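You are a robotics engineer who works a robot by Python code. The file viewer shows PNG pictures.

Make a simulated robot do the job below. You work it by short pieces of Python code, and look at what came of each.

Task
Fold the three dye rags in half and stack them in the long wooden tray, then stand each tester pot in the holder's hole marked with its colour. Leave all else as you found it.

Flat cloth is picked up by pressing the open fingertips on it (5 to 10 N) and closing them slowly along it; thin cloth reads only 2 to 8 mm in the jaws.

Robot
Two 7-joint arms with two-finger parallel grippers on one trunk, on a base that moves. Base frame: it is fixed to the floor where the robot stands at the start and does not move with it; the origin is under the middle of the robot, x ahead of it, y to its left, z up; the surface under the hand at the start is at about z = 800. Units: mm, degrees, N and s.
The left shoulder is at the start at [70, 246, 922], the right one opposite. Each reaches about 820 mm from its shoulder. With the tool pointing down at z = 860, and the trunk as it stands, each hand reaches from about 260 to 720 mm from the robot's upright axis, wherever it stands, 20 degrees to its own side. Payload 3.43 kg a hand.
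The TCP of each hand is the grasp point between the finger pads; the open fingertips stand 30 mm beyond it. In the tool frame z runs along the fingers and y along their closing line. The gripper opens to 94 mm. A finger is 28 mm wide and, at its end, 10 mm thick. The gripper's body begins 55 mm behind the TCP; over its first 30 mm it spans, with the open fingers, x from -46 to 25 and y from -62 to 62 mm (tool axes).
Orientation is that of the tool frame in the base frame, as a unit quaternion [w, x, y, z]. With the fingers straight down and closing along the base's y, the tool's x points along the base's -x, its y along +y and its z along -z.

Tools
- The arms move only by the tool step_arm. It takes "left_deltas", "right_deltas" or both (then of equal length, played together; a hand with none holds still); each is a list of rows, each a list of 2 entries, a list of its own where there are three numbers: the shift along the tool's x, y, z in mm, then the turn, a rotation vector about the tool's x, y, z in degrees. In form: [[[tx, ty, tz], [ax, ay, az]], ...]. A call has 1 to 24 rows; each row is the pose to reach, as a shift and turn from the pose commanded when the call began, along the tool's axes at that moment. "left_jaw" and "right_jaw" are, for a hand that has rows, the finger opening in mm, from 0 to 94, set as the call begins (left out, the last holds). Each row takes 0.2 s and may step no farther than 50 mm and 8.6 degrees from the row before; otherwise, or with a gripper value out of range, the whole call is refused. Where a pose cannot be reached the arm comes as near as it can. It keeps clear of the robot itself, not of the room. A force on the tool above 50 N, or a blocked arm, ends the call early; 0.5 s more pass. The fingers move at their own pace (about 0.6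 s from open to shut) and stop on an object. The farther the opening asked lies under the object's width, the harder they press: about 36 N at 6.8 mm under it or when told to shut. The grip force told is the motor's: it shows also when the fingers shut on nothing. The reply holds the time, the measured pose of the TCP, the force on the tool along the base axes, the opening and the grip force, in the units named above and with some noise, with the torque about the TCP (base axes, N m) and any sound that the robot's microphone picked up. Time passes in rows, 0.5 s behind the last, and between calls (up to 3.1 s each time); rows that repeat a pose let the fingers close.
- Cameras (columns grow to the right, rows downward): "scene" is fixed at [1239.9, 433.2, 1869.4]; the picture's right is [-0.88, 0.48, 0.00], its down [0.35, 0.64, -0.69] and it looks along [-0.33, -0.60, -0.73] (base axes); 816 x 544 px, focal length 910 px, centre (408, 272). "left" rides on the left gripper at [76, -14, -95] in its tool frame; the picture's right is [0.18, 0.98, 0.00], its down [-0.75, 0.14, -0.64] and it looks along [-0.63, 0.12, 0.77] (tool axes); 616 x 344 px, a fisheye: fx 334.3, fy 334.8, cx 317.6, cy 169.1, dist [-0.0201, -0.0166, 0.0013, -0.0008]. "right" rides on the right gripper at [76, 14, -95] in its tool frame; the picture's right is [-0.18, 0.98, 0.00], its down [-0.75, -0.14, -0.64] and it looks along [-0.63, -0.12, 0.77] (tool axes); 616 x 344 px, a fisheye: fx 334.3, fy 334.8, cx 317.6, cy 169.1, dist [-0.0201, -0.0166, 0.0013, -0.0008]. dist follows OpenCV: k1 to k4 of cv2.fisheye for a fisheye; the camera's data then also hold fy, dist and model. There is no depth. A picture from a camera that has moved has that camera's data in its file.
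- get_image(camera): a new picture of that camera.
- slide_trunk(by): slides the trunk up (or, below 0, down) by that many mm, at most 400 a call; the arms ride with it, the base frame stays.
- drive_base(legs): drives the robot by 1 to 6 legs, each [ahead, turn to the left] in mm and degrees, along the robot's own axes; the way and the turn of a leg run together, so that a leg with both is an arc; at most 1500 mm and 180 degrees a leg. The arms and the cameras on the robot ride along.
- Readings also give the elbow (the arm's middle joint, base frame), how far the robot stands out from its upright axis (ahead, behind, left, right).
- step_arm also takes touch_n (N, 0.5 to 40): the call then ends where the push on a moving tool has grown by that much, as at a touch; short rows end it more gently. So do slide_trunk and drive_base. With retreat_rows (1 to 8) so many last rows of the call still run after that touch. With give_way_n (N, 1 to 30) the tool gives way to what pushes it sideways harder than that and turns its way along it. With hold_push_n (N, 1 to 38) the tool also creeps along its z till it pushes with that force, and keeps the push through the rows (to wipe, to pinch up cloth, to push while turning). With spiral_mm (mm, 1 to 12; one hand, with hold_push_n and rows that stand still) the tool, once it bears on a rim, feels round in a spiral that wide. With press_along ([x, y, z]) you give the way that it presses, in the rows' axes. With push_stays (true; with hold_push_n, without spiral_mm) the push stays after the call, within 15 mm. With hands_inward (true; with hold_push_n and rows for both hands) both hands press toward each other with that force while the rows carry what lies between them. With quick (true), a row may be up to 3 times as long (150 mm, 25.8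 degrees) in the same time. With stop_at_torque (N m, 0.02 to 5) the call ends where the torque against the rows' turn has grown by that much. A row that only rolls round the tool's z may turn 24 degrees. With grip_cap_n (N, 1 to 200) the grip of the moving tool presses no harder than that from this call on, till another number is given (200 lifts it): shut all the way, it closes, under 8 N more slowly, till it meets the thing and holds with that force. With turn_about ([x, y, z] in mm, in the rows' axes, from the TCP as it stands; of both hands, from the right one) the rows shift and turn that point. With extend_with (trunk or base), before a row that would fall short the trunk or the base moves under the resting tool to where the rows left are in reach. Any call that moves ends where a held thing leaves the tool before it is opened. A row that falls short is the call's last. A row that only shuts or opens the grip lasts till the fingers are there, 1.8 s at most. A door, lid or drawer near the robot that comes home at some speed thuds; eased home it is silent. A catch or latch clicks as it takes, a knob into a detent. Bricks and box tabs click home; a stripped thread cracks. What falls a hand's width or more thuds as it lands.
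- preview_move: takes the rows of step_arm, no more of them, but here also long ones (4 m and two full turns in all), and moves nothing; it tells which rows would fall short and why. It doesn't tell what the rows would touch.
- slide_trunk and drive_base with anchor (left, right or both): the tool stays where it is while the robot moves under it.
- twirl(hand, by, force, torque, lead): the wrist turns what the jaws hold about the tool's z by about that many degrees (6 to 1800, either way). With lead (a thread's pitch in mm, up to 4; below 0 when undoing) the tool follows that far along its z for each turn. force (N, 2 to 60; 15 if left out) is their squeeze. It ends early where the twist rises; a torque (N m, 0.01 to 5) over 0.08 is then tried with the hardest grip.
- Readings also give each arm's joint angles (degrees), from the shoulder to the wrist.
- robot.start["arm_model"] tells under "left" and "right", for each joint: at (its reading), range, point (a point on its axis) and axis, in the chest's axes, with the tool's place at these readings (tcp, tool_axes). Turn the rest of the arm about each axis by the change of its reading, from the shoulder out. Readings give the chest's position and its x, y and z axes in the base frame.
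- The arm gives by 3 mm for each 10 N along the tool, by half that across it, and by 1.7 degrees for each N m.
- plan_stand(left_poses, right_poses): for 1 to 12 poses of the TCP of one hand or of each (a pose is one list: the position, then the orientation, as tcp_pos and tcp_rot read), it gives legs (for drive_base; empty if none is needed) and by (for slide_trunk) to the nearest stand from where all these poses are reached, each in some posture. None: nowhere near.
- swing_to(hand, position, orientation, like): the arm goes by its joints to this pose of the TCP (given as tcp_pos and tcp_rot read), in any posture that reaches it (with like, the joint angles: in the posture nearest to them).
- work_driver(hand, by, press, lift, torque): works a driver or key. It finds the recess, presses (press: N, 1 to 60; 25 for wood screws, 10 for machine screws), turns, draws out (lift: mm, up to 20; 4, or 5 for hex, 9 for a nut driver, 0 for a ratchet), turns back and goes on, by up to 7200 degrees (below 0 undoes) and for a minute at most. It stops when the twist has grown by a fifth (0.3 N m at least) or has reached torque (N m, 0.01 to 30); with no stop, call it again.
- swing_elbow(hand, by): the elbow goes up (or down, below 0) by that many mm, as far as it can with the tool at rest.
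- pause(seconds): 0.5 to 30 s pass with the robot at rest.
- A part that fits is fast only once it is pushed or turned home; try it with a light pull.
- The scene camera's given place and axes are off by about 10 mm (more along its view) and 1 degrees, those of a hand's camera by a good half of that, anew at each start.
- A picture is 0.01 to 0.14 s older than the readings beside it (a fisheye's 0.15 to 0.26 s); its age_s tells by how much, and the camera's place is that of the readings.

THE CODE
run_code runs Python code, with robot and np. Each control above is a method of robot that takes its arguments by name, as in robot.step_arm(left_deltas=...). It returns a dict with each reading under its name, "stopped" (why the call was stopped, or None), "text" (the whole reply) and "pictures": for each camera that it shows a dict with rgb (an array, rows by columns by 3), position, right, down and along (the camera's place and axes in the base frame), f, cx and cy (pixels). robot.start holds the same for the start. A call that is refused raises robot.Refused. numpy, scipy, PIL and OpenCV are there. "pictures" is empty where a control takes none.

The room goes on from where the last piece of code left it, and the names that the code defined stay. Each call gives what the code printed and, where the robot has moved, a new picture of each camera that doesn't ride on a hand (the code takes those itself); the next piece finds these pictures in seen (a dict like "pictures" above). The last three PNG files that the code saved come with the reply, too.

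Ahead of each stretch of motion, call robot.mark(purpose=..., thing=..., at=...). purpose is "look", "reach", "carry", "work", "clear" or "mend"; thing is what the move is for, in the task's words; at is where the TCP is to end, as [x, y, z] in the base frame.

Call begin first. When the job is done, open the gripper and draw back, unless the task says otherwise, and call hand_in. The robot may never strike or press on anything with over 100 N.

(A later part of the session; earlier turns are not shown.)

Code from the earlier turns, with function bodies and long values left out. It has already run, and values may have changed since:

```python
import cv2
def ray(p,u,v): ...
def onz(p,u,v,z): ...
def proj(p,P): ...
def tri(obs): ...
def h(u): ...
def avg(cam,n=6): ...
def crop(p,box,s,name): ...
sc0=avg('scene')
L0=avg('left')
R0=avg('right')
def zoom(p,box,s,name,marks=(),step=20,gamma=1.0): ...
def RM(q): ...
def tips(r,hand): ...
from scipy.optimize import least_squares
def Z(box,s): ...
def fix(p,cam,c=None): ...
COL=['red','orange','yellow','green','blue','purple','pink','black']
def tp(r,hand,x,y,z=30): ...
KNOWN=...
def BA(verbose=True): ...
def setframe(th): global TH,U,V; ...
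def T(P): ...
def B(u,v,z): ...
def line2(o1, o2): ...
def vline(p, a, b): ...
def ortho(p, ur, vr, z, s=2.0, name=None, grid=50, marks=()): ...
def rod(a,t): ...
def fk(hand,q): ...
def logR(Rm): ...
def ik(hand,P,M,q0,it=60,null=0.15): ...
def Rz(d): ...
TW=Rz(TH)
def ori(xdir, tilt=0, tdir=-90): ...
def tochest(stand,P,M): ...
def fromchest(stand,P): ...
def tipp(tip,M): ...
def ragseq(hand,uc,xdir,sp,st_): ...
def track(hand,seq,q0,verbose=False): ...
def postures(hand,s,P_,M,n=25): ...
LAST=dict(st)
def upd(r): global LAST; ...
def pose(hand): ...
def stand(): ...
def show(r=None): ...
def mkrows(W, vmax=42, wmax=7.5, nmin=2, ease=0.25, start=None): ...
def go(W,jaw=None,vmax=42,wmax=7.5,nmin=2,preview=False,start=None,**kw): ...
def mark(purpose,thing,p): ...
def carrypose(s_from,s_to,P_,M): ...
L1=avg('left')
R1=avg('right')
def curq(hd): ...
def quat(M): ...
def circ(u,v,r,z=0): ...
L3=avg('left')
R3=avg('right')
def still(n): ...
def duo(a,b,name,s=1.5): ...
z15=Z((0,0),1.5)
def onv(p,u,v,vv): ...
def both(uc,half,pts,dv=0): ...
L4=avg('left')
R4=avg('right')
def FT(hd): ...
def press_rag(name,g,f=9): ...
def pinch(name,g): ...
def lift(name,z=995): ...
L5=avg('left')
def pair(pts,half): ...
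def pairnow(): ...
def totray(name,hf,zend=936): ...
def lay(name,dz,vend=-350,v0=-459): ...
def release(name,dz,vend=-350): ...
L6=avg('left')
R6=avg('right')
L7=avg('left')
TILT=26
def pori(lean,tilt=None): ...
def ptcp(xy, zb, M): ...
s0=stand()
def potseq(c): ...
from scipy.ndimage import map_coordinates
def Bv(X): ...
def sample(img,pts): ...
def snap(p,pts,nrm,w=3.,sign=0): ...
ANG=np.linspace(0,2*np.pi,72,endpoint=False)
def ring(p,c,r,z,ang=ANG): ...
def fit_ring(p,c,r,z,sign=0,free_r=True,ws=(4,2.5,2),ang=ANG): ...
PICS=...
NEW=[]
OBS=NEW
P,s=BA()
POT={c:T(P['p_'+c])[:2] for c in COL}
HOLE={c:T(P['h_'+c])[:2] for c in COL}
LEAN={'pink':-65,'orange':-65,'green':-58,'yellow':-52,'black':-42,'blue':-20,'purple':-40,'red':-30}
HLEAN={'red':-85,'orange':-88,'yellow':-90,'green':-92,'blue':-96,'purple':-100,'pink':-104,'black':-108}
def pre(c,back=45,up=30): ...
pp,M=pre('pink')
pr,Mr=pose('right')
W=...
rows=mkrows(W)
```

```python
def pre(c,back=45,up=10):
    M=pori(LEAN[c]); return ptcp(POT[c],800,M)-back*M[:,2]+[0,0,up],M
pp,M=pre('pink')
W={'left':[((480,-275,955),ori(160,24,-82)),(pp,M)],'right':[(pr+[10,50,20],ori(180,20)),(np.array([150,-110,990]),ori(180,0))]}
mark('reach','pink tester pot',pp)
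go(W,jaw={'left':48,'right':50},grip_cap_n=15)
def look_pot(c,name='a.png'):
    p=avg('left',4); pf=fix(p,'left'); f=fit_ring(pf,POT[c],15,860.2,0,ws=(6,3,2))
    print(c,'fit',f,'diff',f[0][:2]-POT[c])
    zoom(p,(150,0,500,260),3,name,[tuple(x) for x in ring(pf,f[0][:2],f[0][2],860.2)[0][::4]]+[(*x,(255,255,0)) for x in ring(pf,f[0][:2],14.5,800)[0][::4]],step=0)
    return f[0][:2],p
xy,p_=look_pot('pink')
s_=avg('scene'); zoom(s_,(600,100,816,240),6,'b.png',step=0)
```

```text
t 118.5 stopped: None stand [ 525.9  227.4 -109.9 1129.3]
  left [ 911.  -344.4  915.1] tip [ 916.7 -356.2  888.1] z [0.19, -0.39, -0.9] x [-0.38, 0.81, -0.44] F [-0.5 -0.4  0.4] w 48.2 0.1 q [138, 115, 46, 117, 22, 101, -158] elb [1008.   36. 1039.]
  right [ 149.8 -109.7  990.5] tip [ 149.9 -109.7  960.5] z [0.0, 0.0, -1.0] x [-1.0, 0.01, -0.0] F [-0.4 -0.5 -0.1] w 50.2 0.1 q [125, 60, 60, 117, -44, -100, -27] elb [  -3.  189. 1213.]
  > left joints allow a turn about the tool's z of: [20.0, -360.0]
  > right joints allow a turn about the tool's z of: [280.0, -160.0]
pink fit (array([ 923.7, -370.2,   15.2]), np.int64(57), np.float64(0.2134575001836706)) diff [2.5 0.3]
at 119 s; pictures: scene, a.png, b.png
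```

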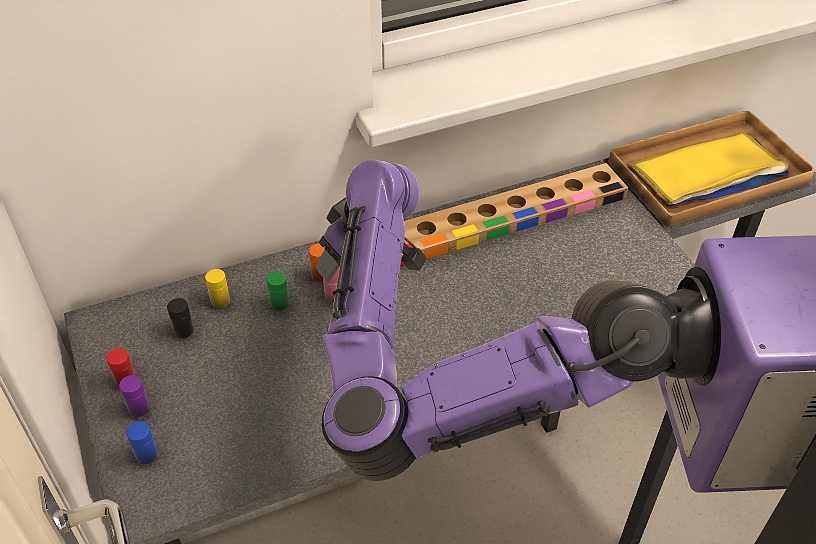

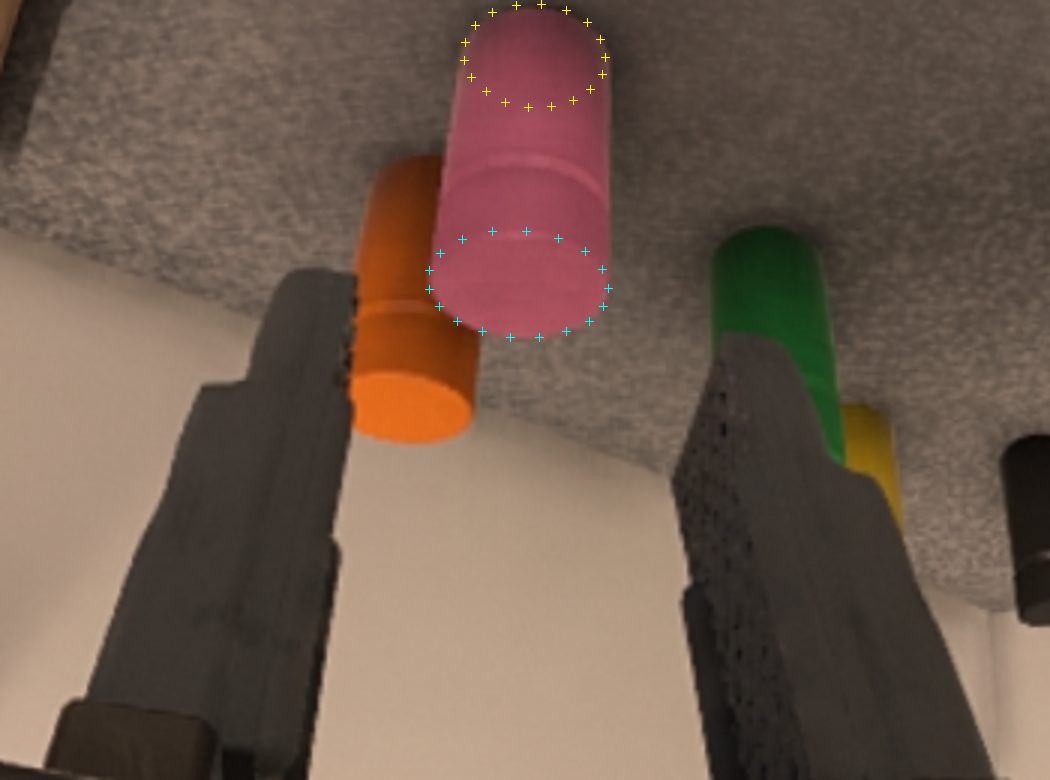

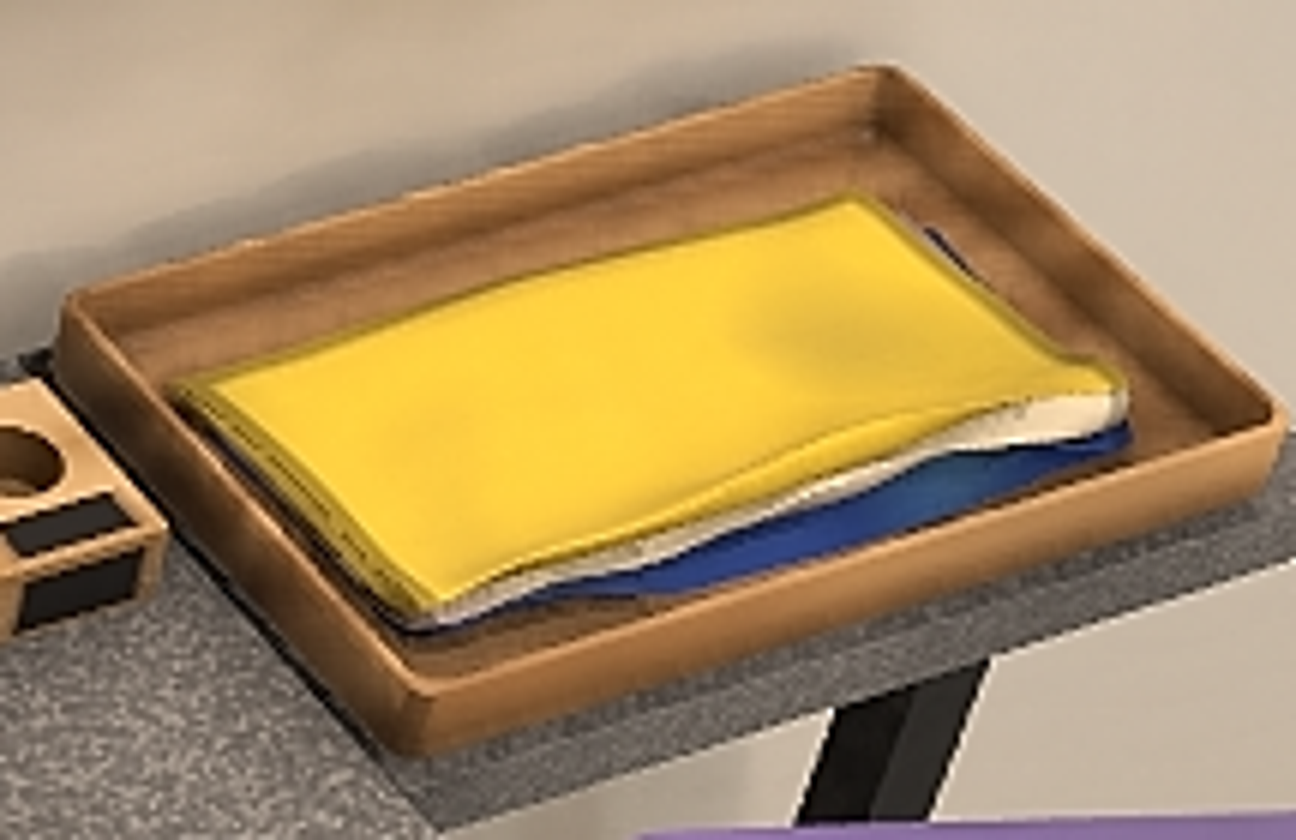

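```python
def addobs(p,n,xy,z,sg=0.6): OBS.append(('left',p,n,*proj(fix(p,'left'),Bv(np.r_[xy,z]))[0],sg))
pf=fix(p_,'left'); fo=fit_ring(pf,POT['orange']+[2,0],15,860.2,0,ws=(5,3,2)); print(fo,fo[0][:2]-POT['orange'])
addobs(p_,'p_pink',xy,860.2); addobs(p_,'p_orange',fo[0][:2],860.2,0.8)
z3=Z((150,0),3)
for x,y,q in ((13.5,-1,(358,275)),(13.5,1,(722,333)),(-13.5,1,(672,482))):
    X=tp(LAST,'left',x,y*LAST['left_gripper_width']/2,29); print(proj(pf,X)[0],z3(*q)); KNOWN.append(('left',p_,X,*z3(*q),2))
P,s=BA(); S=fix(sc0,'scene')
POT={c:T(P['p_'+c])[:2] for c in COL}; HOLE={c:T(P['h_'+c])[:2] for c in COL}
f=fit_ring(fix(p_,'left'),POT['pink'],15,860.2,0,ws=(6,3,2)); print(f,POT['pink'],HOLE['pink'])
def grasp(c,xy):
    M=pori(LEAN[c]); pg=ptcp(xy,800,M)
    mark('reach',c+' tester pot',pg)
    r=go({'left':[(pg-22*M[:,2]+[0,0,2],M),(pg,M)]},vmax=20)
    assert not r['stopped'] and np.linalg.norm(pose('left')[0]-pg)<3
    r=upd(robot.step_arm(left_deltas=still(3),left_jaw=0,grip_cap_n=15)); show(r)
    p,m=pose('left'); return m.T@(np.r_[xy,800]-p),m.T@[0,0,1.]
INH=grasp('pink',f[0][:2]); print(INH)
p=avg('left',4); pf=fix(p,'left'); xy=f[0][:2]
zoom(p,(170,0,490,300),3,'a.png',[tuple(x) for x in ring(pf,xy,15,860.2)[0][::4]]+[(*x,(255,255,0)) for x in ring(pf,xy,14.5,800)[0][::4]],step=0);
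```

```text
(array([ 929. , -420.3,   14.8]), np.int64(53), np.float64(0.12181370489384195)) [ 2.3 -0.2]
[269.7  92.2] (268.8333333333333, 91.16666666666667)
[387.4 110.1] (390.16666666666663, 110.5)
[370.5 160.4] (373.5, 160.16666666666666)
{'scene': [-2.06, -1.57, -2.82, 0.11, 0.22, -0.08], 'left': [-3.16, -4.51, 5.13, -0.77, -0.27, 0.89], 'right': [2.98, -4.21, 3.05, -0.76, -0.27, -0.25]}
holder [742.65, -512.67, -5.88, 56.0, 827.54, 799.62, 860.72] rms 0.7257634243972915
  big left p_pink [0.2 1.2]
  big left p_pink [-2.4 -0.4]
  big left p_orange [-1.7 -0.6]
(array([ 923.3, -370.7,   15.2]), np.int64(57), np.float64(0.21367883421599146)) [ 921.8 -370.4] [ 456.1 -432.9]
t 120.0 stopped: None stand [ 526.   227.4 -109.9 1130.7]
  left [ 920.9 -364.7  863.5] tip [ 926.4 -376.7  836.6] z [0.19, -0.4, -0.9] x [-0.38, 0.81, -0.44] F [-0.1 -0.   0.9] w 48.2 0.0 q [144, 115, 34, 110, 23, 90, -154] elb [1003.   27. 1031.]
  right [ 149.8 -109.7  990.7] tip [ 149.9 -109.7  960.7] z [0.0, 0.0, -1.0] x [-1.0, 0.01, -0.0] F [ 0.1 -0.6  0.1] w 50.2 0.0 q [125, 60, 60, 117, -44, -100, -27] elb [  -3.  189. 1214.]
  > left joints allow a turn about the tool's z of: [20.0, -350.0]
t 121.8 stopped: None stand [ 526.   227.4 -109.9 1130.7]
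  left [ 920.8 -365.1  863.8] tip [ 926.4 -377.2  836.9] z [0.19, -0.4, -0.9] x [-0.38, 0.81, -0.44] F [-0.2 -0.   1.1] w 29.0 12.8 q [144, 114, 34, 110, 23, 90, -154] elb [1003.   26. 1032.]
  right [ 149.8 -109.8  990.7] tip [ 149.9 -109.8  960.7] z [0.0, 0.0, -1.0] x [-1.0, 0.01, -0.0] F [-0.2 -0.5  0. ] w 50.2 0.0 q [125, 60, 60, 117, -44, -100, -27] elb [  -3.  189. 1214.]
  > left joints allow a turn about the tool's z of: [20.0, -350.0]
(array([22.7,  0. , 59.9]), array([-0.4, -0. , -0.9]))
at 122 s; pictures: scene, a.png
```

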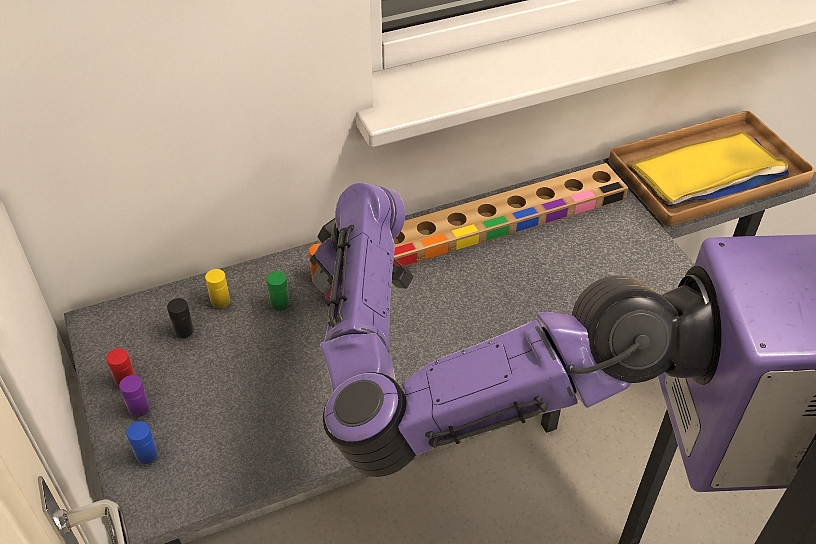

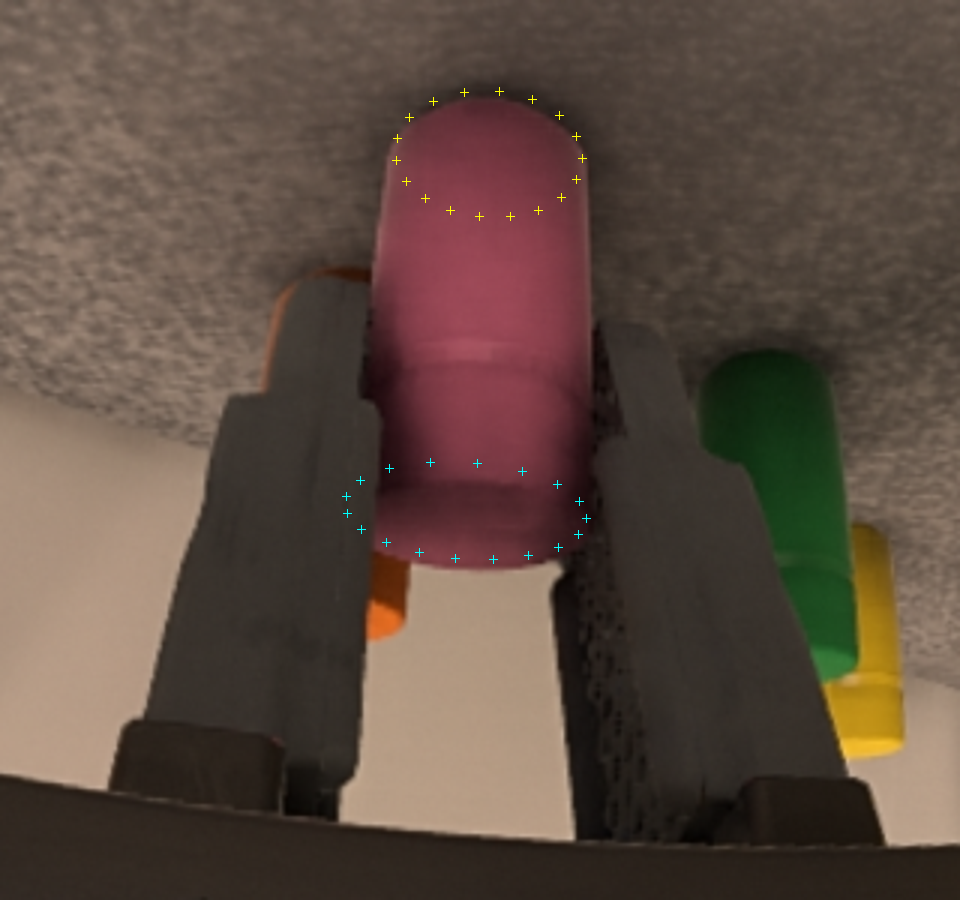

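```python
def cyl_pts(pf,c,ax,r,h=60.3,hs=np.arange(4,31,1.5),top=True,fil=0.0):
    # outline samples of a standing pot (table axes): sides, near foot arc, far top arc
    o=TW.T@pf['position']; ax=ax/np.linalg.norm(ax); d=o-c; d=d-ax*(d@ax); D=np.linalg.norm(d); e1=d/D; e2=np.cross(ax,e1)
    a0=np.arccos(r/D); X=[];Nn=[];Tn=[]
    for sg in (-1,1):
        n=np.cos(a0)*e1+sg*np.sin(a0)*e2
        for t in hs: X.append(c+r*n+t*ax);Nn.append(n);Tn.append(ax)
    for a in np.linspace(-1.1,1.1,21):
        n=np.cos(a)*e1+np.sin(a)*e2; X.append(c+(r-fil)*n);Nn.append(n-ax);Tn.append(np.cross(ax,n))
    if top:
        for a in np.linspace(np.pi-.7,np.pi+.7,13):
            n=np.cos(a)*e1+np.sin(a)*e2; X.append(c+r*n+h*ax);Nn.append(n+ax);Tn.append(np.cross(ax,n))
    X=np.array(X);a=proj(pf,Bv(X));tg=proj(pf,Bv(X+.1*np.array(Tn)))-a;n=np.c_[tg[:,1],-tg[:,0]];n/=np.linalg.norm(n,axis=1)[:,None]
    n*=np.sign(((proj(pf,Bv(X+.1*np.array(Nn)))-a)*n).sum(1))[:,None]
    return a,n
def fit_cyl(pf,c0,ax0,r0=15,sz=0.3,st=1.0,sr=0.2,ws=(7,4,2.5),**kw):
    x=np.zeros(6)
    mk=lambda y:cyl_pts(pf,c0+y[:3],ax0+np.r_[np.radians(y[3:5]),0],r0+y[5],**kw)
    for w in ws:
        a,n=mk(x); e,ok,gm=snap(pf,a,n,w)
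        f=lambda y:np.r_[((mk(y)[0]-e)*n).sum(1)[ok],y[2]/sz,y[3:5]/st,y[5]/sr]
        s=least_squares(f,x,loss='cauchy',f_scale=0.5); x=s.x
    return x,ok.sum(),np.median(abs(s.fun)),mk(x)[0],e[ok]
Gp=p
x,n_,res,a,e=fit_cyl(pf,np.r_[xy,800],np.array([0,0,1.]),st=3,sr=2); print(x.round(2).tolist(),n_,res)
zoom(p,(250,0,420,220),5,'a.png',[tuple(q) for q in a]+[(*q,(255,255,0)) for q in e],step=0,gamma=0.7)
x2,n_,res,a,e=fit_cyl(fix(p_,'left'),np.r_[xy,800],np.array([0,0,1.]),st=3,sr=2,hs=np.arange(4,56,2)); print(x2.round(2).tolist(),n_,res)
zoom(p_,(250,0,420,220),5,'b.png',[tuple(q) for q in a]+[(*q,(255,255,0)) for q in e],step=0,gamma=0.7);
```

```text
[1.77, -2.97, 0.05, 0.01, 1.16, 0.83] 70 0.15876398565924243
[1.42, -1.88, -0.03, -1.91, 2.74, 0.4] 80 0.19841526326863235
at 122 s; pictures: a.png, b.png
```

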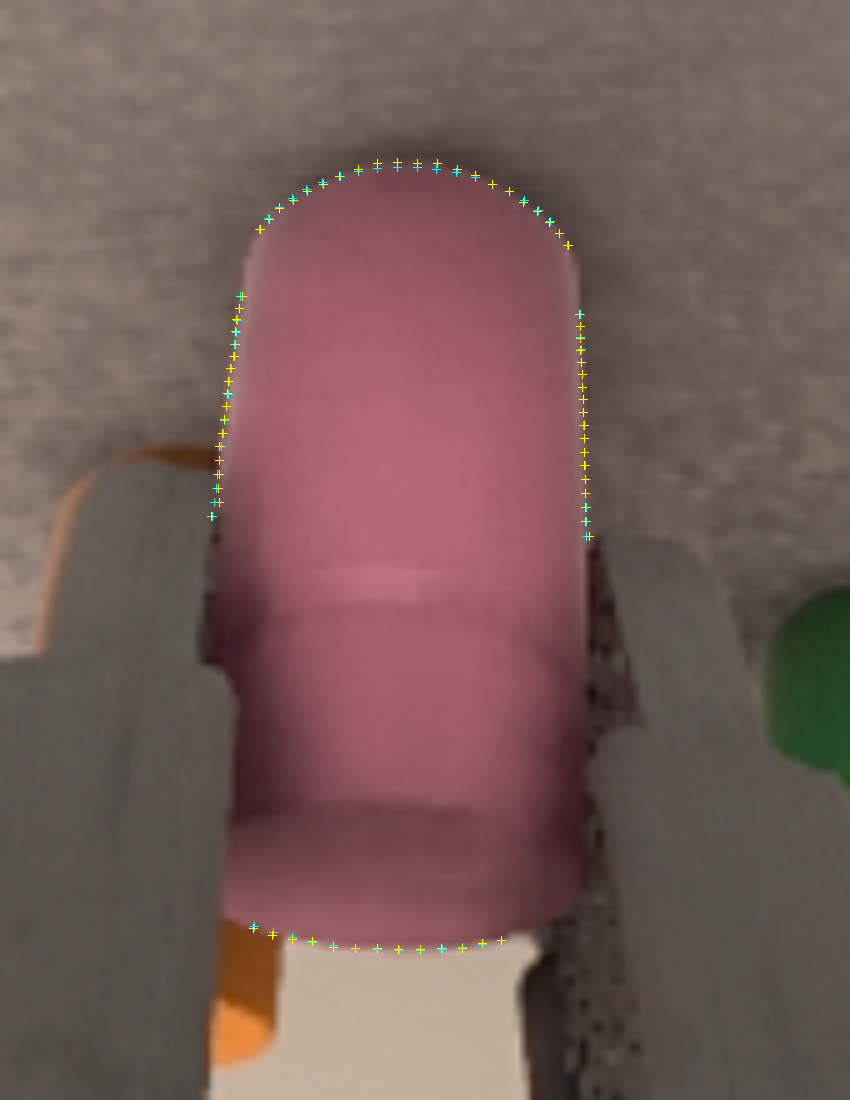

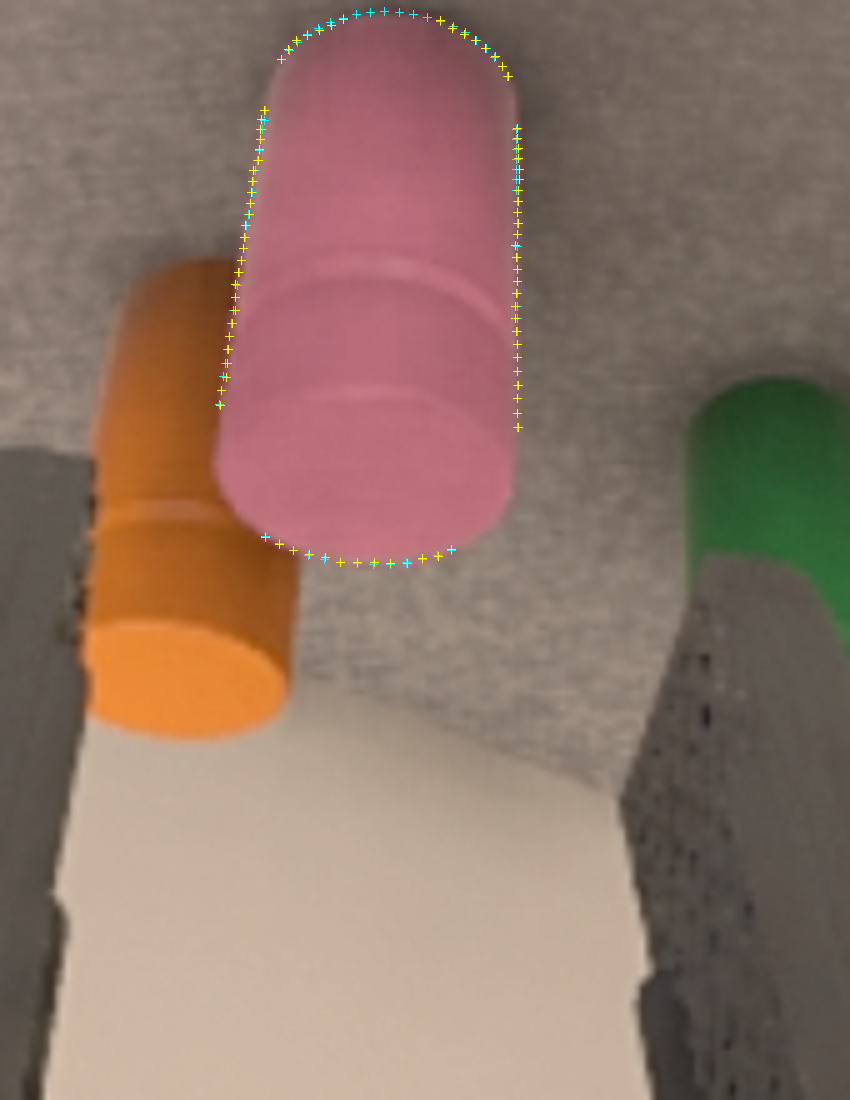

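```python
def avg(cam,n=6):
    ps=[robot.get_image(camera=cam)['pictures'][cam] for _ in range(n)]
    p=dict(ps[-1]); p['rgb']=np.mean([q['rgb'].astype(float) for q in ps],0).round().astype(np.uint8)
    for k in ('position','right','down','along'): p[k]=np.mean([q[k] for q in ps],0)
    return p
def held(bottom,M): return np.array(bottom,float)-M@INH[0],M
def potnow():
    p,m=pose('left'); return p+m@INH[0],m@INH[1]
INH=(INH[0]+pose('left')[1].T@(Rz(LEAN['pink'])@[1.2,0,0]),INH[1])
def carry(c,via,zh=836):
    l0,l1=LEAN[c],HLEAN[c]; b0=potnow()[0]; pts=[np.array(v,float) for v in via]+[np.r_[HOLE[c]+[4,5],zh+10],np.r_[HOLE[c],zh]]
    d=np.cumsum([np.linalg.norm((b-a)[:2]) for a,b in zip([b0]+pts[:-1],pts)]); fr=np.clip(d/d[-2],0,1)
    W={'left':[held(q,pori(l0+(l1-l0)*f)) for q,f in zip(pts,fr)]}
    r=go(W,preview=True,vmax=45); assert 'every row' in r['text']
    mark('carry',c+' tester pot',held(np.r_[HOLE[c],806],pori(l1))[0])
    return go(W,vmax=45)
def hover_look(c,name='a.png'):
    p=avg('left',5); pf=fix(p,'left'); b,ax=potnow()
    x,n_,res,a,e=fit_cyl(pf,b,ax,r0=15.6,st=1.5,sr=0.5)
    lam=np.radians(HLEAN[c]+180); ang=lam+np.linspace(-1.75,1.75,50)
    f=fit_ring(pf,HOLE[c],16.3,827.5,1,ws=(6,3,2),ang=ang)
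    print('pot pred',b,'fit',x.round(2).tolist(),n_,round(res,2),'| hole',f[0].round(2).tolist(),f[1],round(f[2],2),'vs',HOLE[c])
    zoom(p,(220,0,450,200),4.5,name,[tuple(q) for q in a[::2]]+[(*q,(255,255,0)) for q in ring(pf,f[0][:2],f[0][2],827.5,ang)[0][::2]],step=0,gamma=0.8)
    return b+x[:3],f[0][:2],p
r=carry('pink',[(919,-364,825),(860,-355,852),(560,-395,856)])
b,hc,Hp=hover_look('pink'); print('hole - pot',hc-b[:2])
```

```text
14 rows: every row is in reach
t 125.2 stopped: None stand [ 526.   227.3 -109.9 1129.9]
  left [ 457.7 -424.7  899.9] tip [ 454.6 -437.4  872.9] z [-0.1, -0.42, -0.9] x [0.22, 0.87, -0.44] F [-0.2  0.6 -0.3] w 29.0 13.1 q [111, 27, 51, 86, 70, 60, -128] elb [ 749. -202. 1209.]
  right [ 149.8 -109.9  990.6] tip [ 149.9 -109.9  960.6] z [0.0, 0.0, -1.0] x [-1.0, 0.01, -0.0] F [ 0.2 -0.5  0.1] w 50.2 0.0 q [125, 60, 60, 117, -44, -100, -27] elb [  -3.  189. 1213.]
  > left joints allow a turn about the tool's z of: [40.0, -350.0]
pot pred [ 456.2 -431.4  836.1] fit [-0.45, -1.3, 0.47, 0.93, 0.28, 0.06] 70 0.22 | hole [455.33, -433.72, 16.3] 49 0.12 vs [ 456.1 -432.9]
hole - pot [-0.4 -1. ]
at 125 s; pictures: scene, a.png
```

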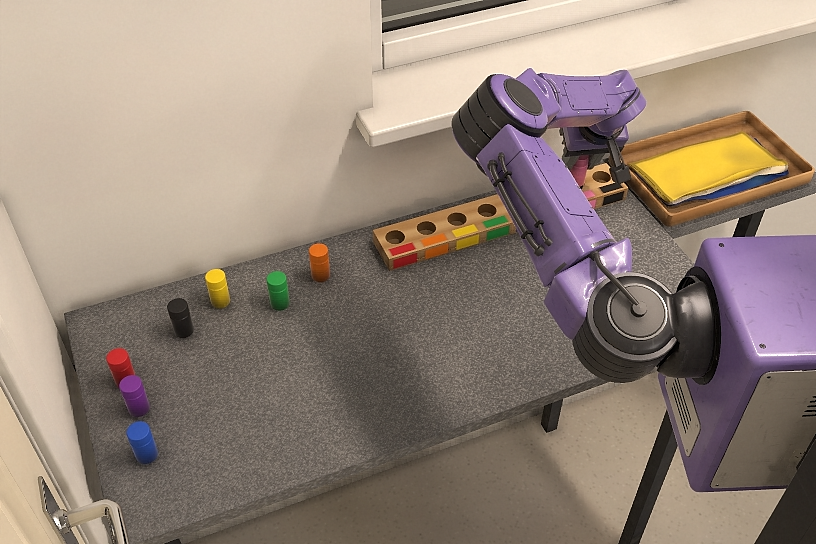

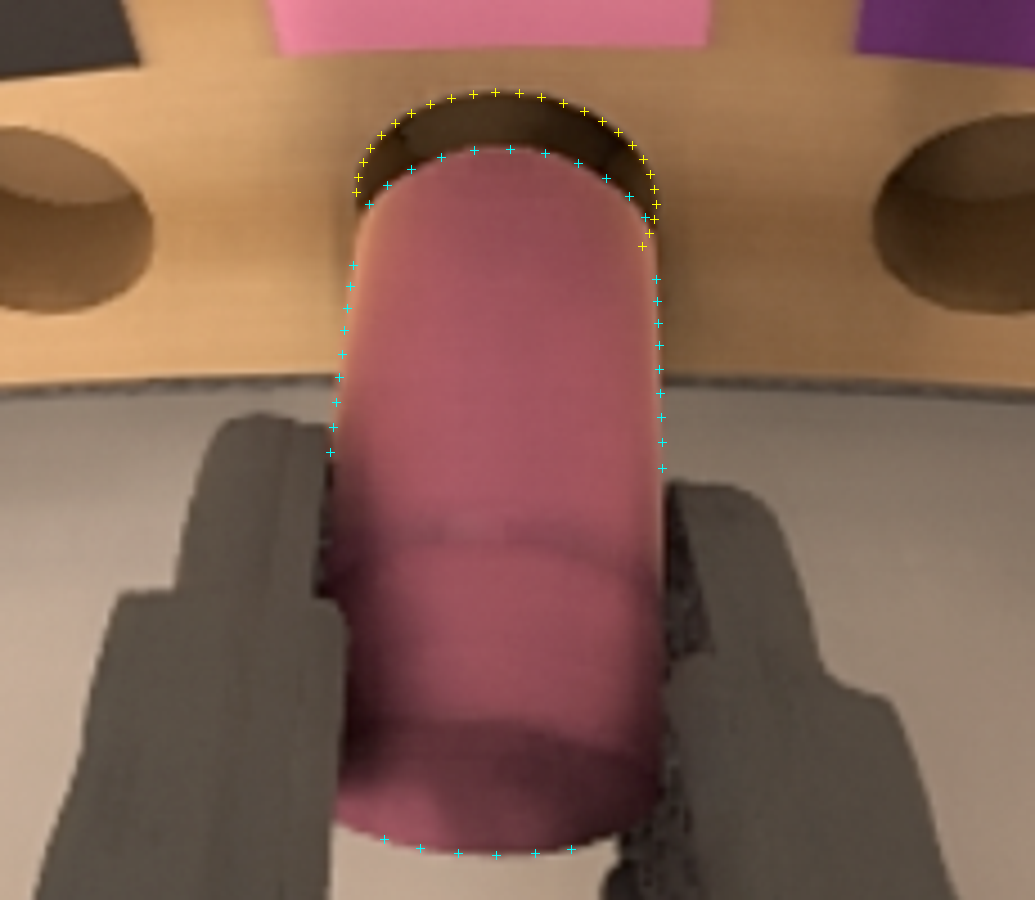

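```python
def insert(c,d,zend=800,tn=4):
    p,m=pose('left'); b=potnow()[0]; dz=b[2]-zend
    zs=np.r_[3,np.arange(7,dz,4.5),dz]
    rows=[[(m.T@np.r_[d,-z]).round(2).tolist(),[0,0,0]] for z in zs]
    r=upd(robot.step_arm(left_deltas=rows,touch_n=tn)); show(r); print('pot foot',potnow()[0],'torque',FT('left')[1].round(2).tolist()); return r
r=insert('pink',np.array([-0.3,-1.4]))
p=avg('left',3); zoom(p,(170,0,490,300),3,'a.png',step=0);
```

```text
t 126.9 stopped: stopped in row 6 (left hand): the force on the tool changed by as much as was asked; the commanded pose now lies on the row's line, as far along as the tool got stand [ 525.8  227.2 -109.9 1129.8]
  left [ 457.4 -427.1  886.4] tip [ 454.2 -440.1  859.5] z [-0.11, -0.43, -0.9] x [0.22, 0.87, -0.44] F [-0.6 -1.4 -1.1] w 29.0 12.9 q [109, 26, 50, 85, 69, 58, -126] elb [ 745. -204. 1202.]
  right [ 149.6 -110.   990.5] tip [ 149.7 -110.   960.5] z [0.0, 0.0, -1.0] x [-1.0, 0.01, -0.0] F [-0.2 -0.7 -0.2] w 50.2 0.1 q [125, 60, 60, 117, -44, -100, -27] elb [  -3.  189. 1213.]
  > left joints allow a turn about the tool's z of: [40.0, -350.0]
  > stopped in row 6 (left hand): the force on the tool changed by as much as was asked; the commanded pose now lies on the row's line, as far along as the tool got
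pot foot [ 455.8 -434.5  822.6] torque [-0.11, -0.03, 0.04]
at 127 s; pictures: scene, a.png
```

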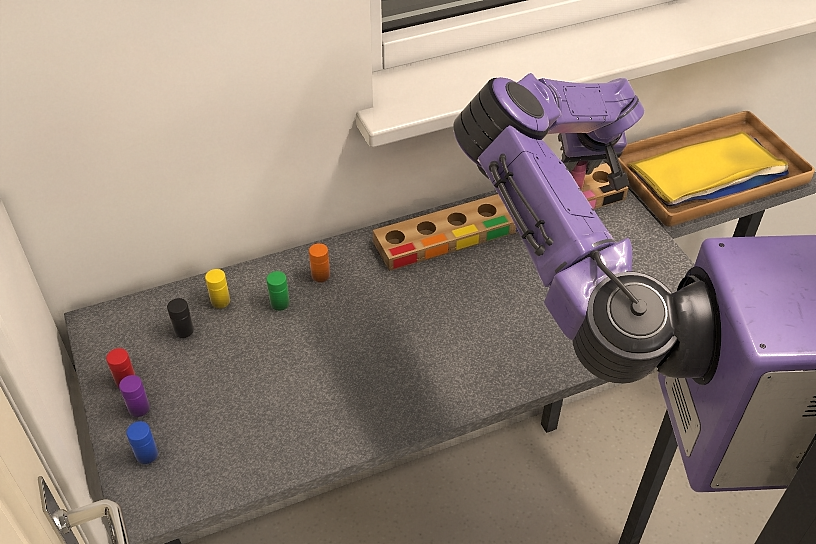

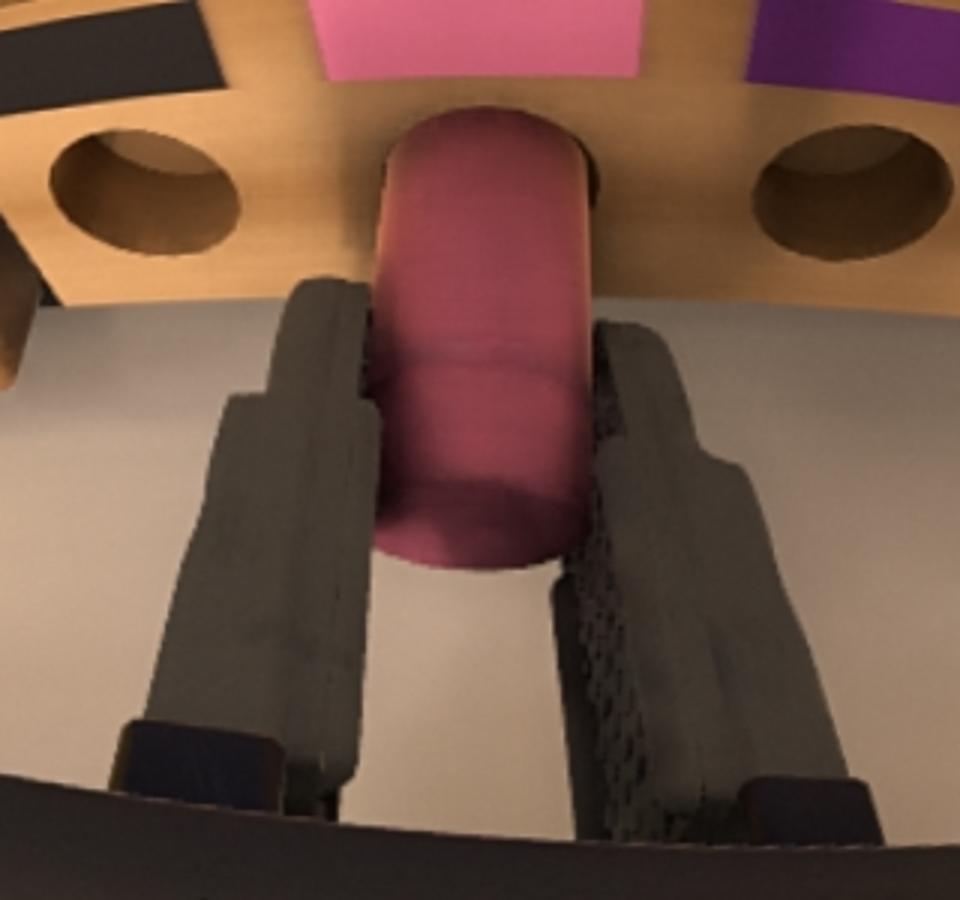

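```python
r=insert('pink',np.array([0.4,-1.2]),tn=5)
p=avg('left',3); zoom(p,(170,0,490,300),3,'a.png',step=0);
```

```text
t 128.7 stopped: stopped in row 6 (left hand): the force on the tool changed by as much as was asked; the commanded pose now lies on the row's line, as far along as the tool got stand [ 525.8  227.4 -109.9 1129.7]
  left [ 457.6 -427.8  871.2] tip [ 454.3 -440.5  844.2] z [-0.11, -0.42, -0.9] x [0.22, 0.87, -0.44] F [-0.1 -0.6  1. ] w 29.0 12.5 q [108, 26, 50, 84, 69, 57, -126] elb [ 744. -205. 1193.]
  right [ 149.7 -109.8  990.3] tip [ 149.8 -109.7  960.3] z [0.0, 0.0, -1.0] x [-1.0, 0.01, -0.0] F [-0.6 -0.5 -0.2] w 50.2 0.2 q [125, 60, 60, 117, -44, -100, -27] elb [  -3.  189. 1213.]
  > left joints allow a turn about the tool's z of: [50.0, -350.0]
  > stopped in row 6 (left hand): the force on the tool changed by as much as was asked; the commanded pose now lies on the row's line, as far along as the tool got
pot foot [ 455.7 -434.5  807.4] torque [-0.1, -0.0, 0.04]
at 129 s; pictures: scene, a.png
```

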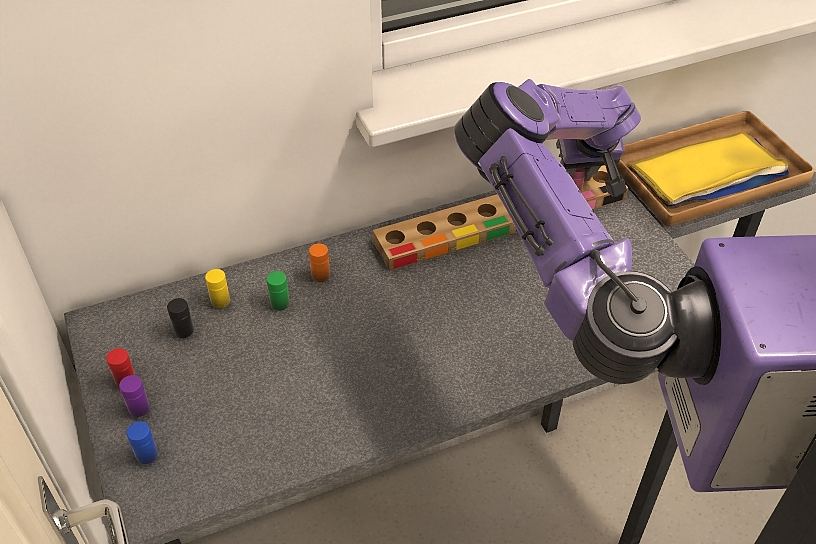

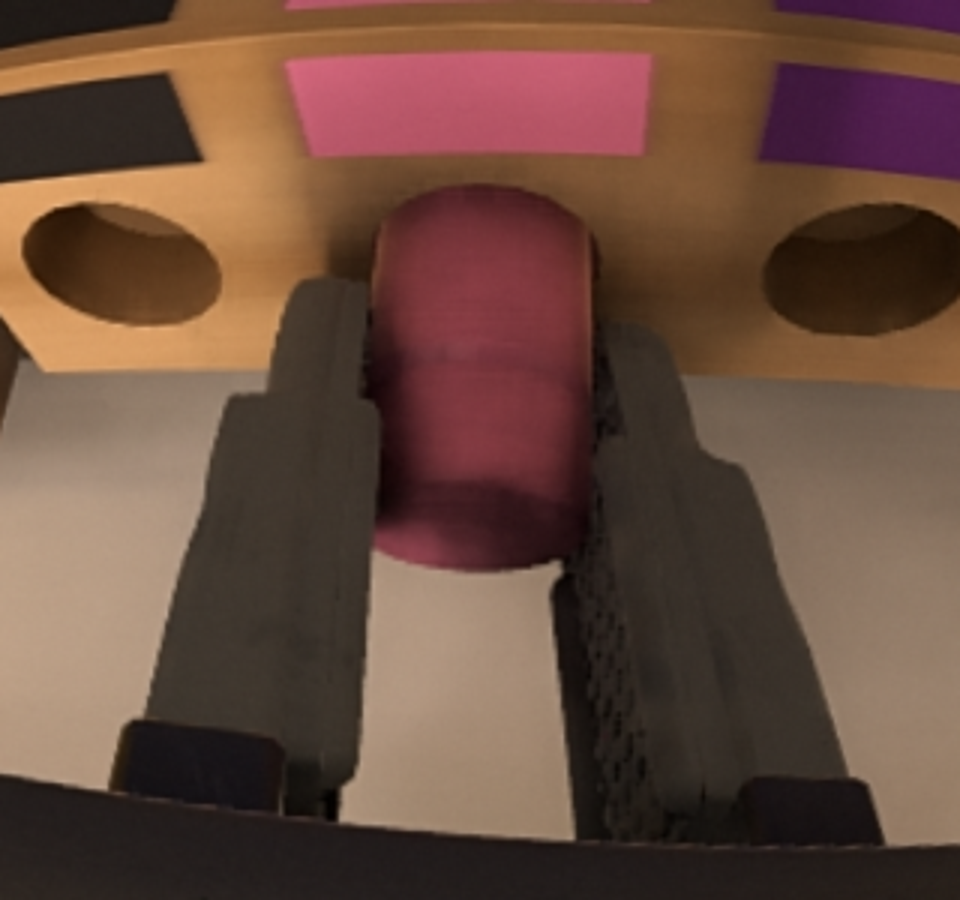

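```python
pf=fix(p,'left'); z3=Z((170,0),3)
fh=fit_ring(pf,HOLE['purple'],16.3,827.5,1,ws=(6,3,2),ang=np.radians(np.linspace(60,280,50))); fb=fit_ring(pf,HOLE['black'],16.3,827.5,1,ws=(6,3,2)); print(fh,fb)
for z in (800,803,806,809): 
    q=T(onz(pf,*z3(150,234),z)); print(z,np.linalg.norm(q[:2]-fb[0][:2]))
```

```text
(array([ 512.8, -433.3,   16.2]), np.int64(50), np.float64(0.13795756564641684)) (array([ 399.4, -434. ,   16.2]), np.int64(72), np.float64(0.13689027969260562))
800 26.406221482477566
803 22.372683248929373
806 18.35175097777343
809 14.354022347812641
at 129 s; pictures: none, as the robot has not moved
```

```python
HLEAN={'red':-86,'orange':-88,'yellow':-90,'green':-92,'blue':-94,'purple':-96,'pink':-104,'black':-102}
def leave_to(cprev,c):
    p,m=pose('left'); M0=pori(HLEAN[cprev]); pp,M=pre(c)
    w1=p-38*m[:,2]
    mid=(w1+pp)/2; mid[1]=max(mid[1],-360)+10; mid[2]=935
    W={'left':[(w1,m),(w1+[0.08*(pp[0]-w1[0]),22,14],pori(HLEAN[cprev]*.92+LEAN[c]*.08)),(mid,pori((HLEAN[cprev]+LEAN[c])/2)),(pp,M)]}
    rows=mkrows(W,vmax=47)['left']; assert len(rows)<=24,len(rows)
    r=robot.preview_move(left_deltas=rows); assert 'every row' in r['text'],r['text']
    mark('clear',cprev+' tester pot',w1)
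    r=upd(robot.step_arm(left_deltas=still(1),left_jaw=39)); assert LAST['left_gripper_width']>36
    mark('reach',c+' tester pot',pp)
    r=upd(robot.step_arm(left_deltas=rows)); show(r); assert not r['stopped']
def look_pot(c,name='a.png'):
    p=avg('left',5); pf=fix(p,'left'); f=fit_ring(pf,POT[c]+[1,0],15,860.2,0,ws=(6,3,2))
    x,n_,res,a,e=fit_cyl(pf,np.r_[POT[c],800],np.array([0,0,1.]),r0=15.4,st=0.3,sr=0.3,hs=np.arange(4,56,2))
    print(c,'ring',(f[0][:2]-POT[c]).round(1),'r %.1f n %d res %.2f'%(f[0][2],f[1],f[2]),'cyl',x.round(1).tolist(),n_,round(res,2))
    zoom(p,(150,0,500,260),2.5,name,[tuple(q) for q in ring(pf,f[0][:2],f[0][2],860.2)[0][::4]]+[(*q,(255,255,0)) for q in a[::3]],step=0,gamma=0.8)
    est=(f[0][:2]+POT[c]+x[:2])/2
    assert np.linalg.norm(est-POT[c])<5 and np.linalg.norm(f[0][:2]-POT[c]-x[:2])<3.5
    return est
def grasp(c,xy,op=46):
    M=pori(LEAN[c]); pg=ptcp(xy,800,M)
    mark('reach',c+' tester pot',pg)
    r=go({'left':[(pg-22*M[:,2]+[0,0,2],M),(pg,M)]},jaw={'left':op},vmax=18)
    assert not r['stopped'] and np.linalg.norm(pose('left')[0]-pg)<3
    r=upd(robot.step_arm(left_deltas=still(2),left_jaw=0,grip_cap_n=15)); print('grip',LAST['left_gripper_width'],LAST['left_gripper_force'],FT('left')[0])
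    assert 27<LAST['left_gripper_width']<32 and LAST['left_gripper_force']>8
    p,m=pose('left'); return m.T@(np.r_[xy,800]-p),m.T@[0,0,1.]
leave_to('pink','orange')
xy=look_pot('orange')
INH=grasp('orange',xy)
p=avg('left',3); zoom(p,(170,0,490,300),2,'b.png',step=0);
```

```text
t 132.6 stopped: None stand [ 526.   227.5 -109.9 1128.9]
  left [ 915.7 -394.7  915.5] tip [ 921.2 -406.8  888.6] z [0.19, -0.4, -0.9] x [-0.38, 0.81, -0.44] F [-0.4 -0.6  0.1] w 39.0 0.1 q [146, 105, 36, 106, 30, 93, -154] elb [1005.   -7. 1069.]
  right [ 149.8 -109.7  990.7] tip [ 149.9 -109.7  960.7] z [0.0, 0.0, -1.0] x [-1.0, 0.01, -0.0] F [-0.5 -0.5  0. ] w 50.2 0.1 q [125, 60, 60, 117, -44, -100, -27] elb [  -3.  189. 1213.]
  > left joints allow a turn about the tool's z of: [20.0, -340.0]
orange ring [ 1.6 -0.1] r 15.0 n 57 res 0.15 cyl [2.9, -0.5, -0.1, -1.3, 0.1, -0.6] 76 0.24
t 134.3 stopped: None stand [ 526.   227.4 -109.9 1129.1]
  left [ 926.7 -414.8  863.2] tip [ 932.4 -426.7  836.2] z [0.19, -0.4, -0.9] x [-0.38, 0.81, -0.44] F [-0.5 -0.8  0.7] w 46.1 0.0 q [147, 98, 23, 98, 39, 77, -145] elb [1002.  -27. 1092.]
  right [ 149.8 -109.7  990.6] tip [ 149.9 -109.7  960.6] z [0.0, 0.0, -1.0] x [-1.0, 0.01, -0.0] F [-0.3 -0.2  0.1] w 50.2 0.0 q [125, 60, 60, 117, -44, -100, -27] elb [  -3.  189. 1213.]
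  > left joints allow a turn about the tool's z of: [30.0, -330.0]
grip 29.0 13.9 [-0.4 -0.4  0.2]
at 136 s; pictures: scene, a.png, b.png
```

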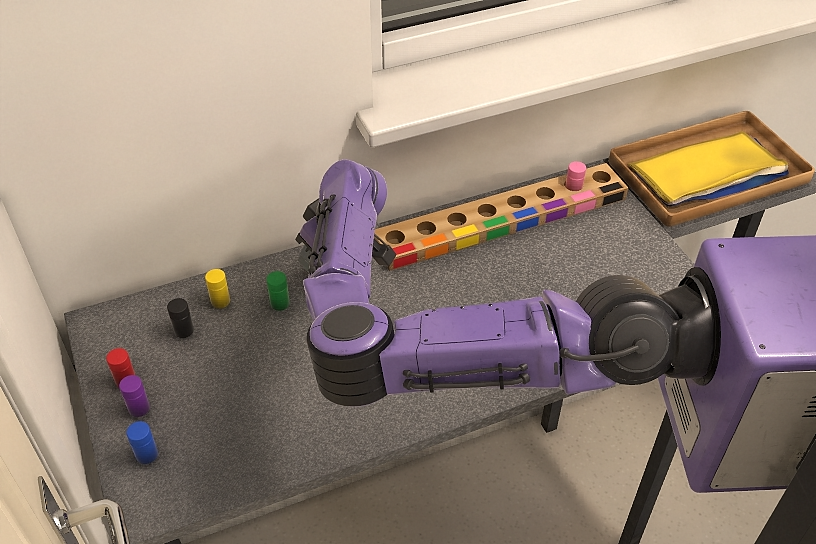

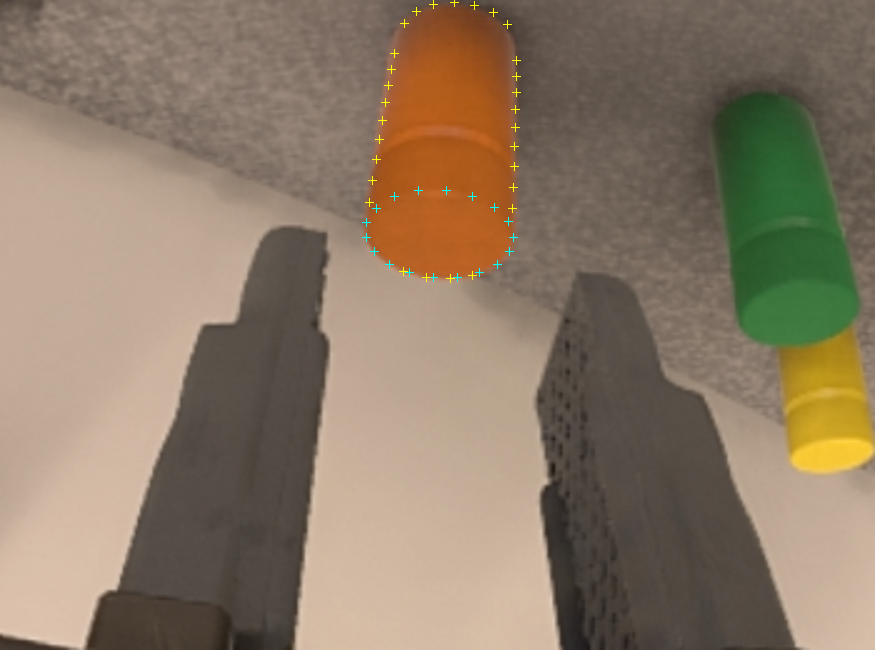

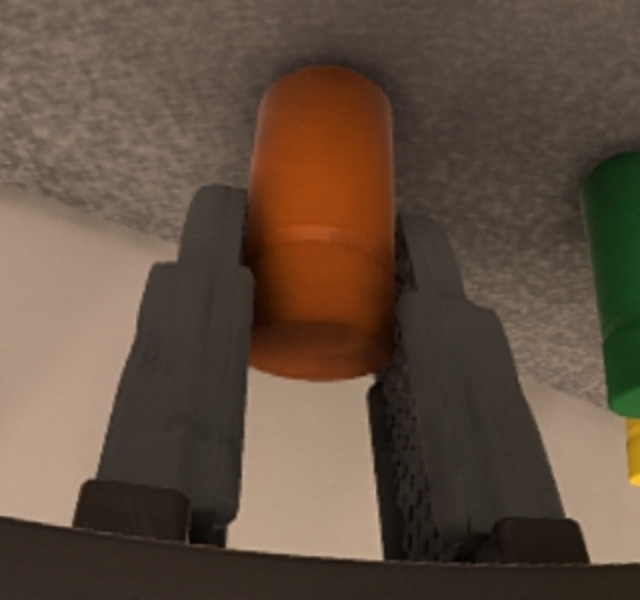

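```python
def carry(c,via,zh=835):
    l0,l1=LEAN[c],HLEAN[c]; b0=potnow()[0]; tgt=HOLE[c]+[0,-1.0]
    pts=[np.array(v,float) for v in via]+[np.r_[tgt+[3,4],zh+10],np.r_[tgt,zh]]
    d=np.cumsum([np.linalg.norm((b-a)[:2]) for a,b in zip([b0]+pts[:-1],pts)]); fr=np.clip(d/d[-3] if len(via)>2 else d/d[-2],0,1)
    W={'left':[held(q,pori(l0+(l1-l0)*f)) for q,f in zip(pts,fr)]}
    rows=mkrows(W,vmax=45)['left']; assert len(rows)<=24,len(rows)
    r=robot.preview_move(left_deltas=rows); assert 'every row' in r['text'],r['text']
    mark('carry',c+' tester pot',held(np.r_[HOLE[c],807],pori(l1))[0])
    r=upd(robot.step_arm(left_deltas=rows)); show(r); assert not r['stopped'] and LAST['left_gripper_width']>27
def hover_look(c,name='a.png'):
    p=avg('left',6); pf=fix(p,'left'); b,ax=potnow()
    x,n_,res,a,e=fit_cyl(pf,b+Rz(HLEAN[c])@[2.3,0,0],ax,r0=15.65,st=1.5,sr=0.15,sz=0.1); foot=b+Rz(HLEAN[c])@[2.3,0,0]+x[:3]
    lam=np.radians(HLEAN[c]+180); ang=lam+np.linspace(-1.45,1.45,50)
    f=fit_ring(pf,HOLE[c],16.3,827.5,1,free_r=False,ws=(6,3,2),ang=ang)
    d=f[0][:2]+(Rz(HLEAN[c])@[2.7,0.8,0])[:2]-foot[:2]
    dk=HOLE[c]+[0,-1.3]-b[:2]
    print('pot pred',b,'fit',x.round(2).tolist(),n_,round(res,2),'| hole',f[0].round(2).tolist(),f[1],round(f[2],2),'vs',HOLE[c],'| shift by camera',d,'by arm',dk)
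    zoom(p,(220,0,450,200),3.5,name,[tuple(q) for q in a[::2]]+[(*q,(255,255,0)) for q in ring(pf,f[0][:2],f[0][2],827.5,ang)[0][::2]],step=0,gamma=0.8)
    return d,dk
def insert(c,d,zend=803,tn=5):
    p,m=pose('left'); b=potnow()[0]; dz=b[2]-zend
    zs=np.r_[2,np.arange(5,dz-1,4),dz]
    rows=[[(m.T@np.r_[d,-z]).round(2).tolist(),[0,0,0]] for z in zs]
    f0=FT('left')[0]
    r=upd(robot.step_arm(left_deltas=rows,touch_n=tn)); print('stopped',r['stopped'] and r['stopped'][:40],'pot foot',potnow()[0],'dF',FT('left')[0]-f0,'w',LAST['left_gripper_width'])
    p=avg('left',2); zoom(p,(170,0,490,260),2.5,'b.png',step=0)
    return potnow()[0][2]
carry('orange',[(924,-414,826),(860,-410,850)])
d,dk=hover_look('orange')
if np.linalg.norm(d-dk)<2.5: insert('orange',0.7*d+0.3*dk)
```

```text
t 138.0 stopped: None stand [ 526.2  227.4 -109.9 1129.1]
  left [ 736.1 -426.5  898.4] tip [ 736.5 -439.6  871.4] z [0.01, -0.44, -0.9] x [-0.03, 0.9, -0.44] F [ 0.1  0.4 -0.5] w 29.0 13.1 q [132, 68, 30, 106, 58, 62, -134] elb [ 944. -113. 1192.]
  right [ 150.  -109.9  990.7] tip [ 150.1 -109.9  960.7] z [0.0, 0.0, -1.0] x [-1.0, 0.01, -0.0] F [-0.3 -0.5  0.2] w 50.2 0.2 q [125, 60, 60, 117, -44, -100, -27] elb [  -3.  189. 1213.]
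  > left joints allow a turn about the tool's z of: [40.0, -310.0]
pot pred [ 736.1 -432.   835. ] fit [0.85, 2.1, 1.46, -1.48, 0.28, -0.86] 68 0.31 | hole [735.94, -432.24, 16.29] 50 0.16 vs [ 736.2 -432.3] | shift by camera [-0.2 -2.7] by arm [ 0.  -1.6]
stopped stopped in row 9 (left hand): the force  pot foot [ 735.8 -435.2  807.5] dF [ 0.3 -0.6  1.1] w 29.0
at 141 s; pictures: scene, a.png, b.png
```

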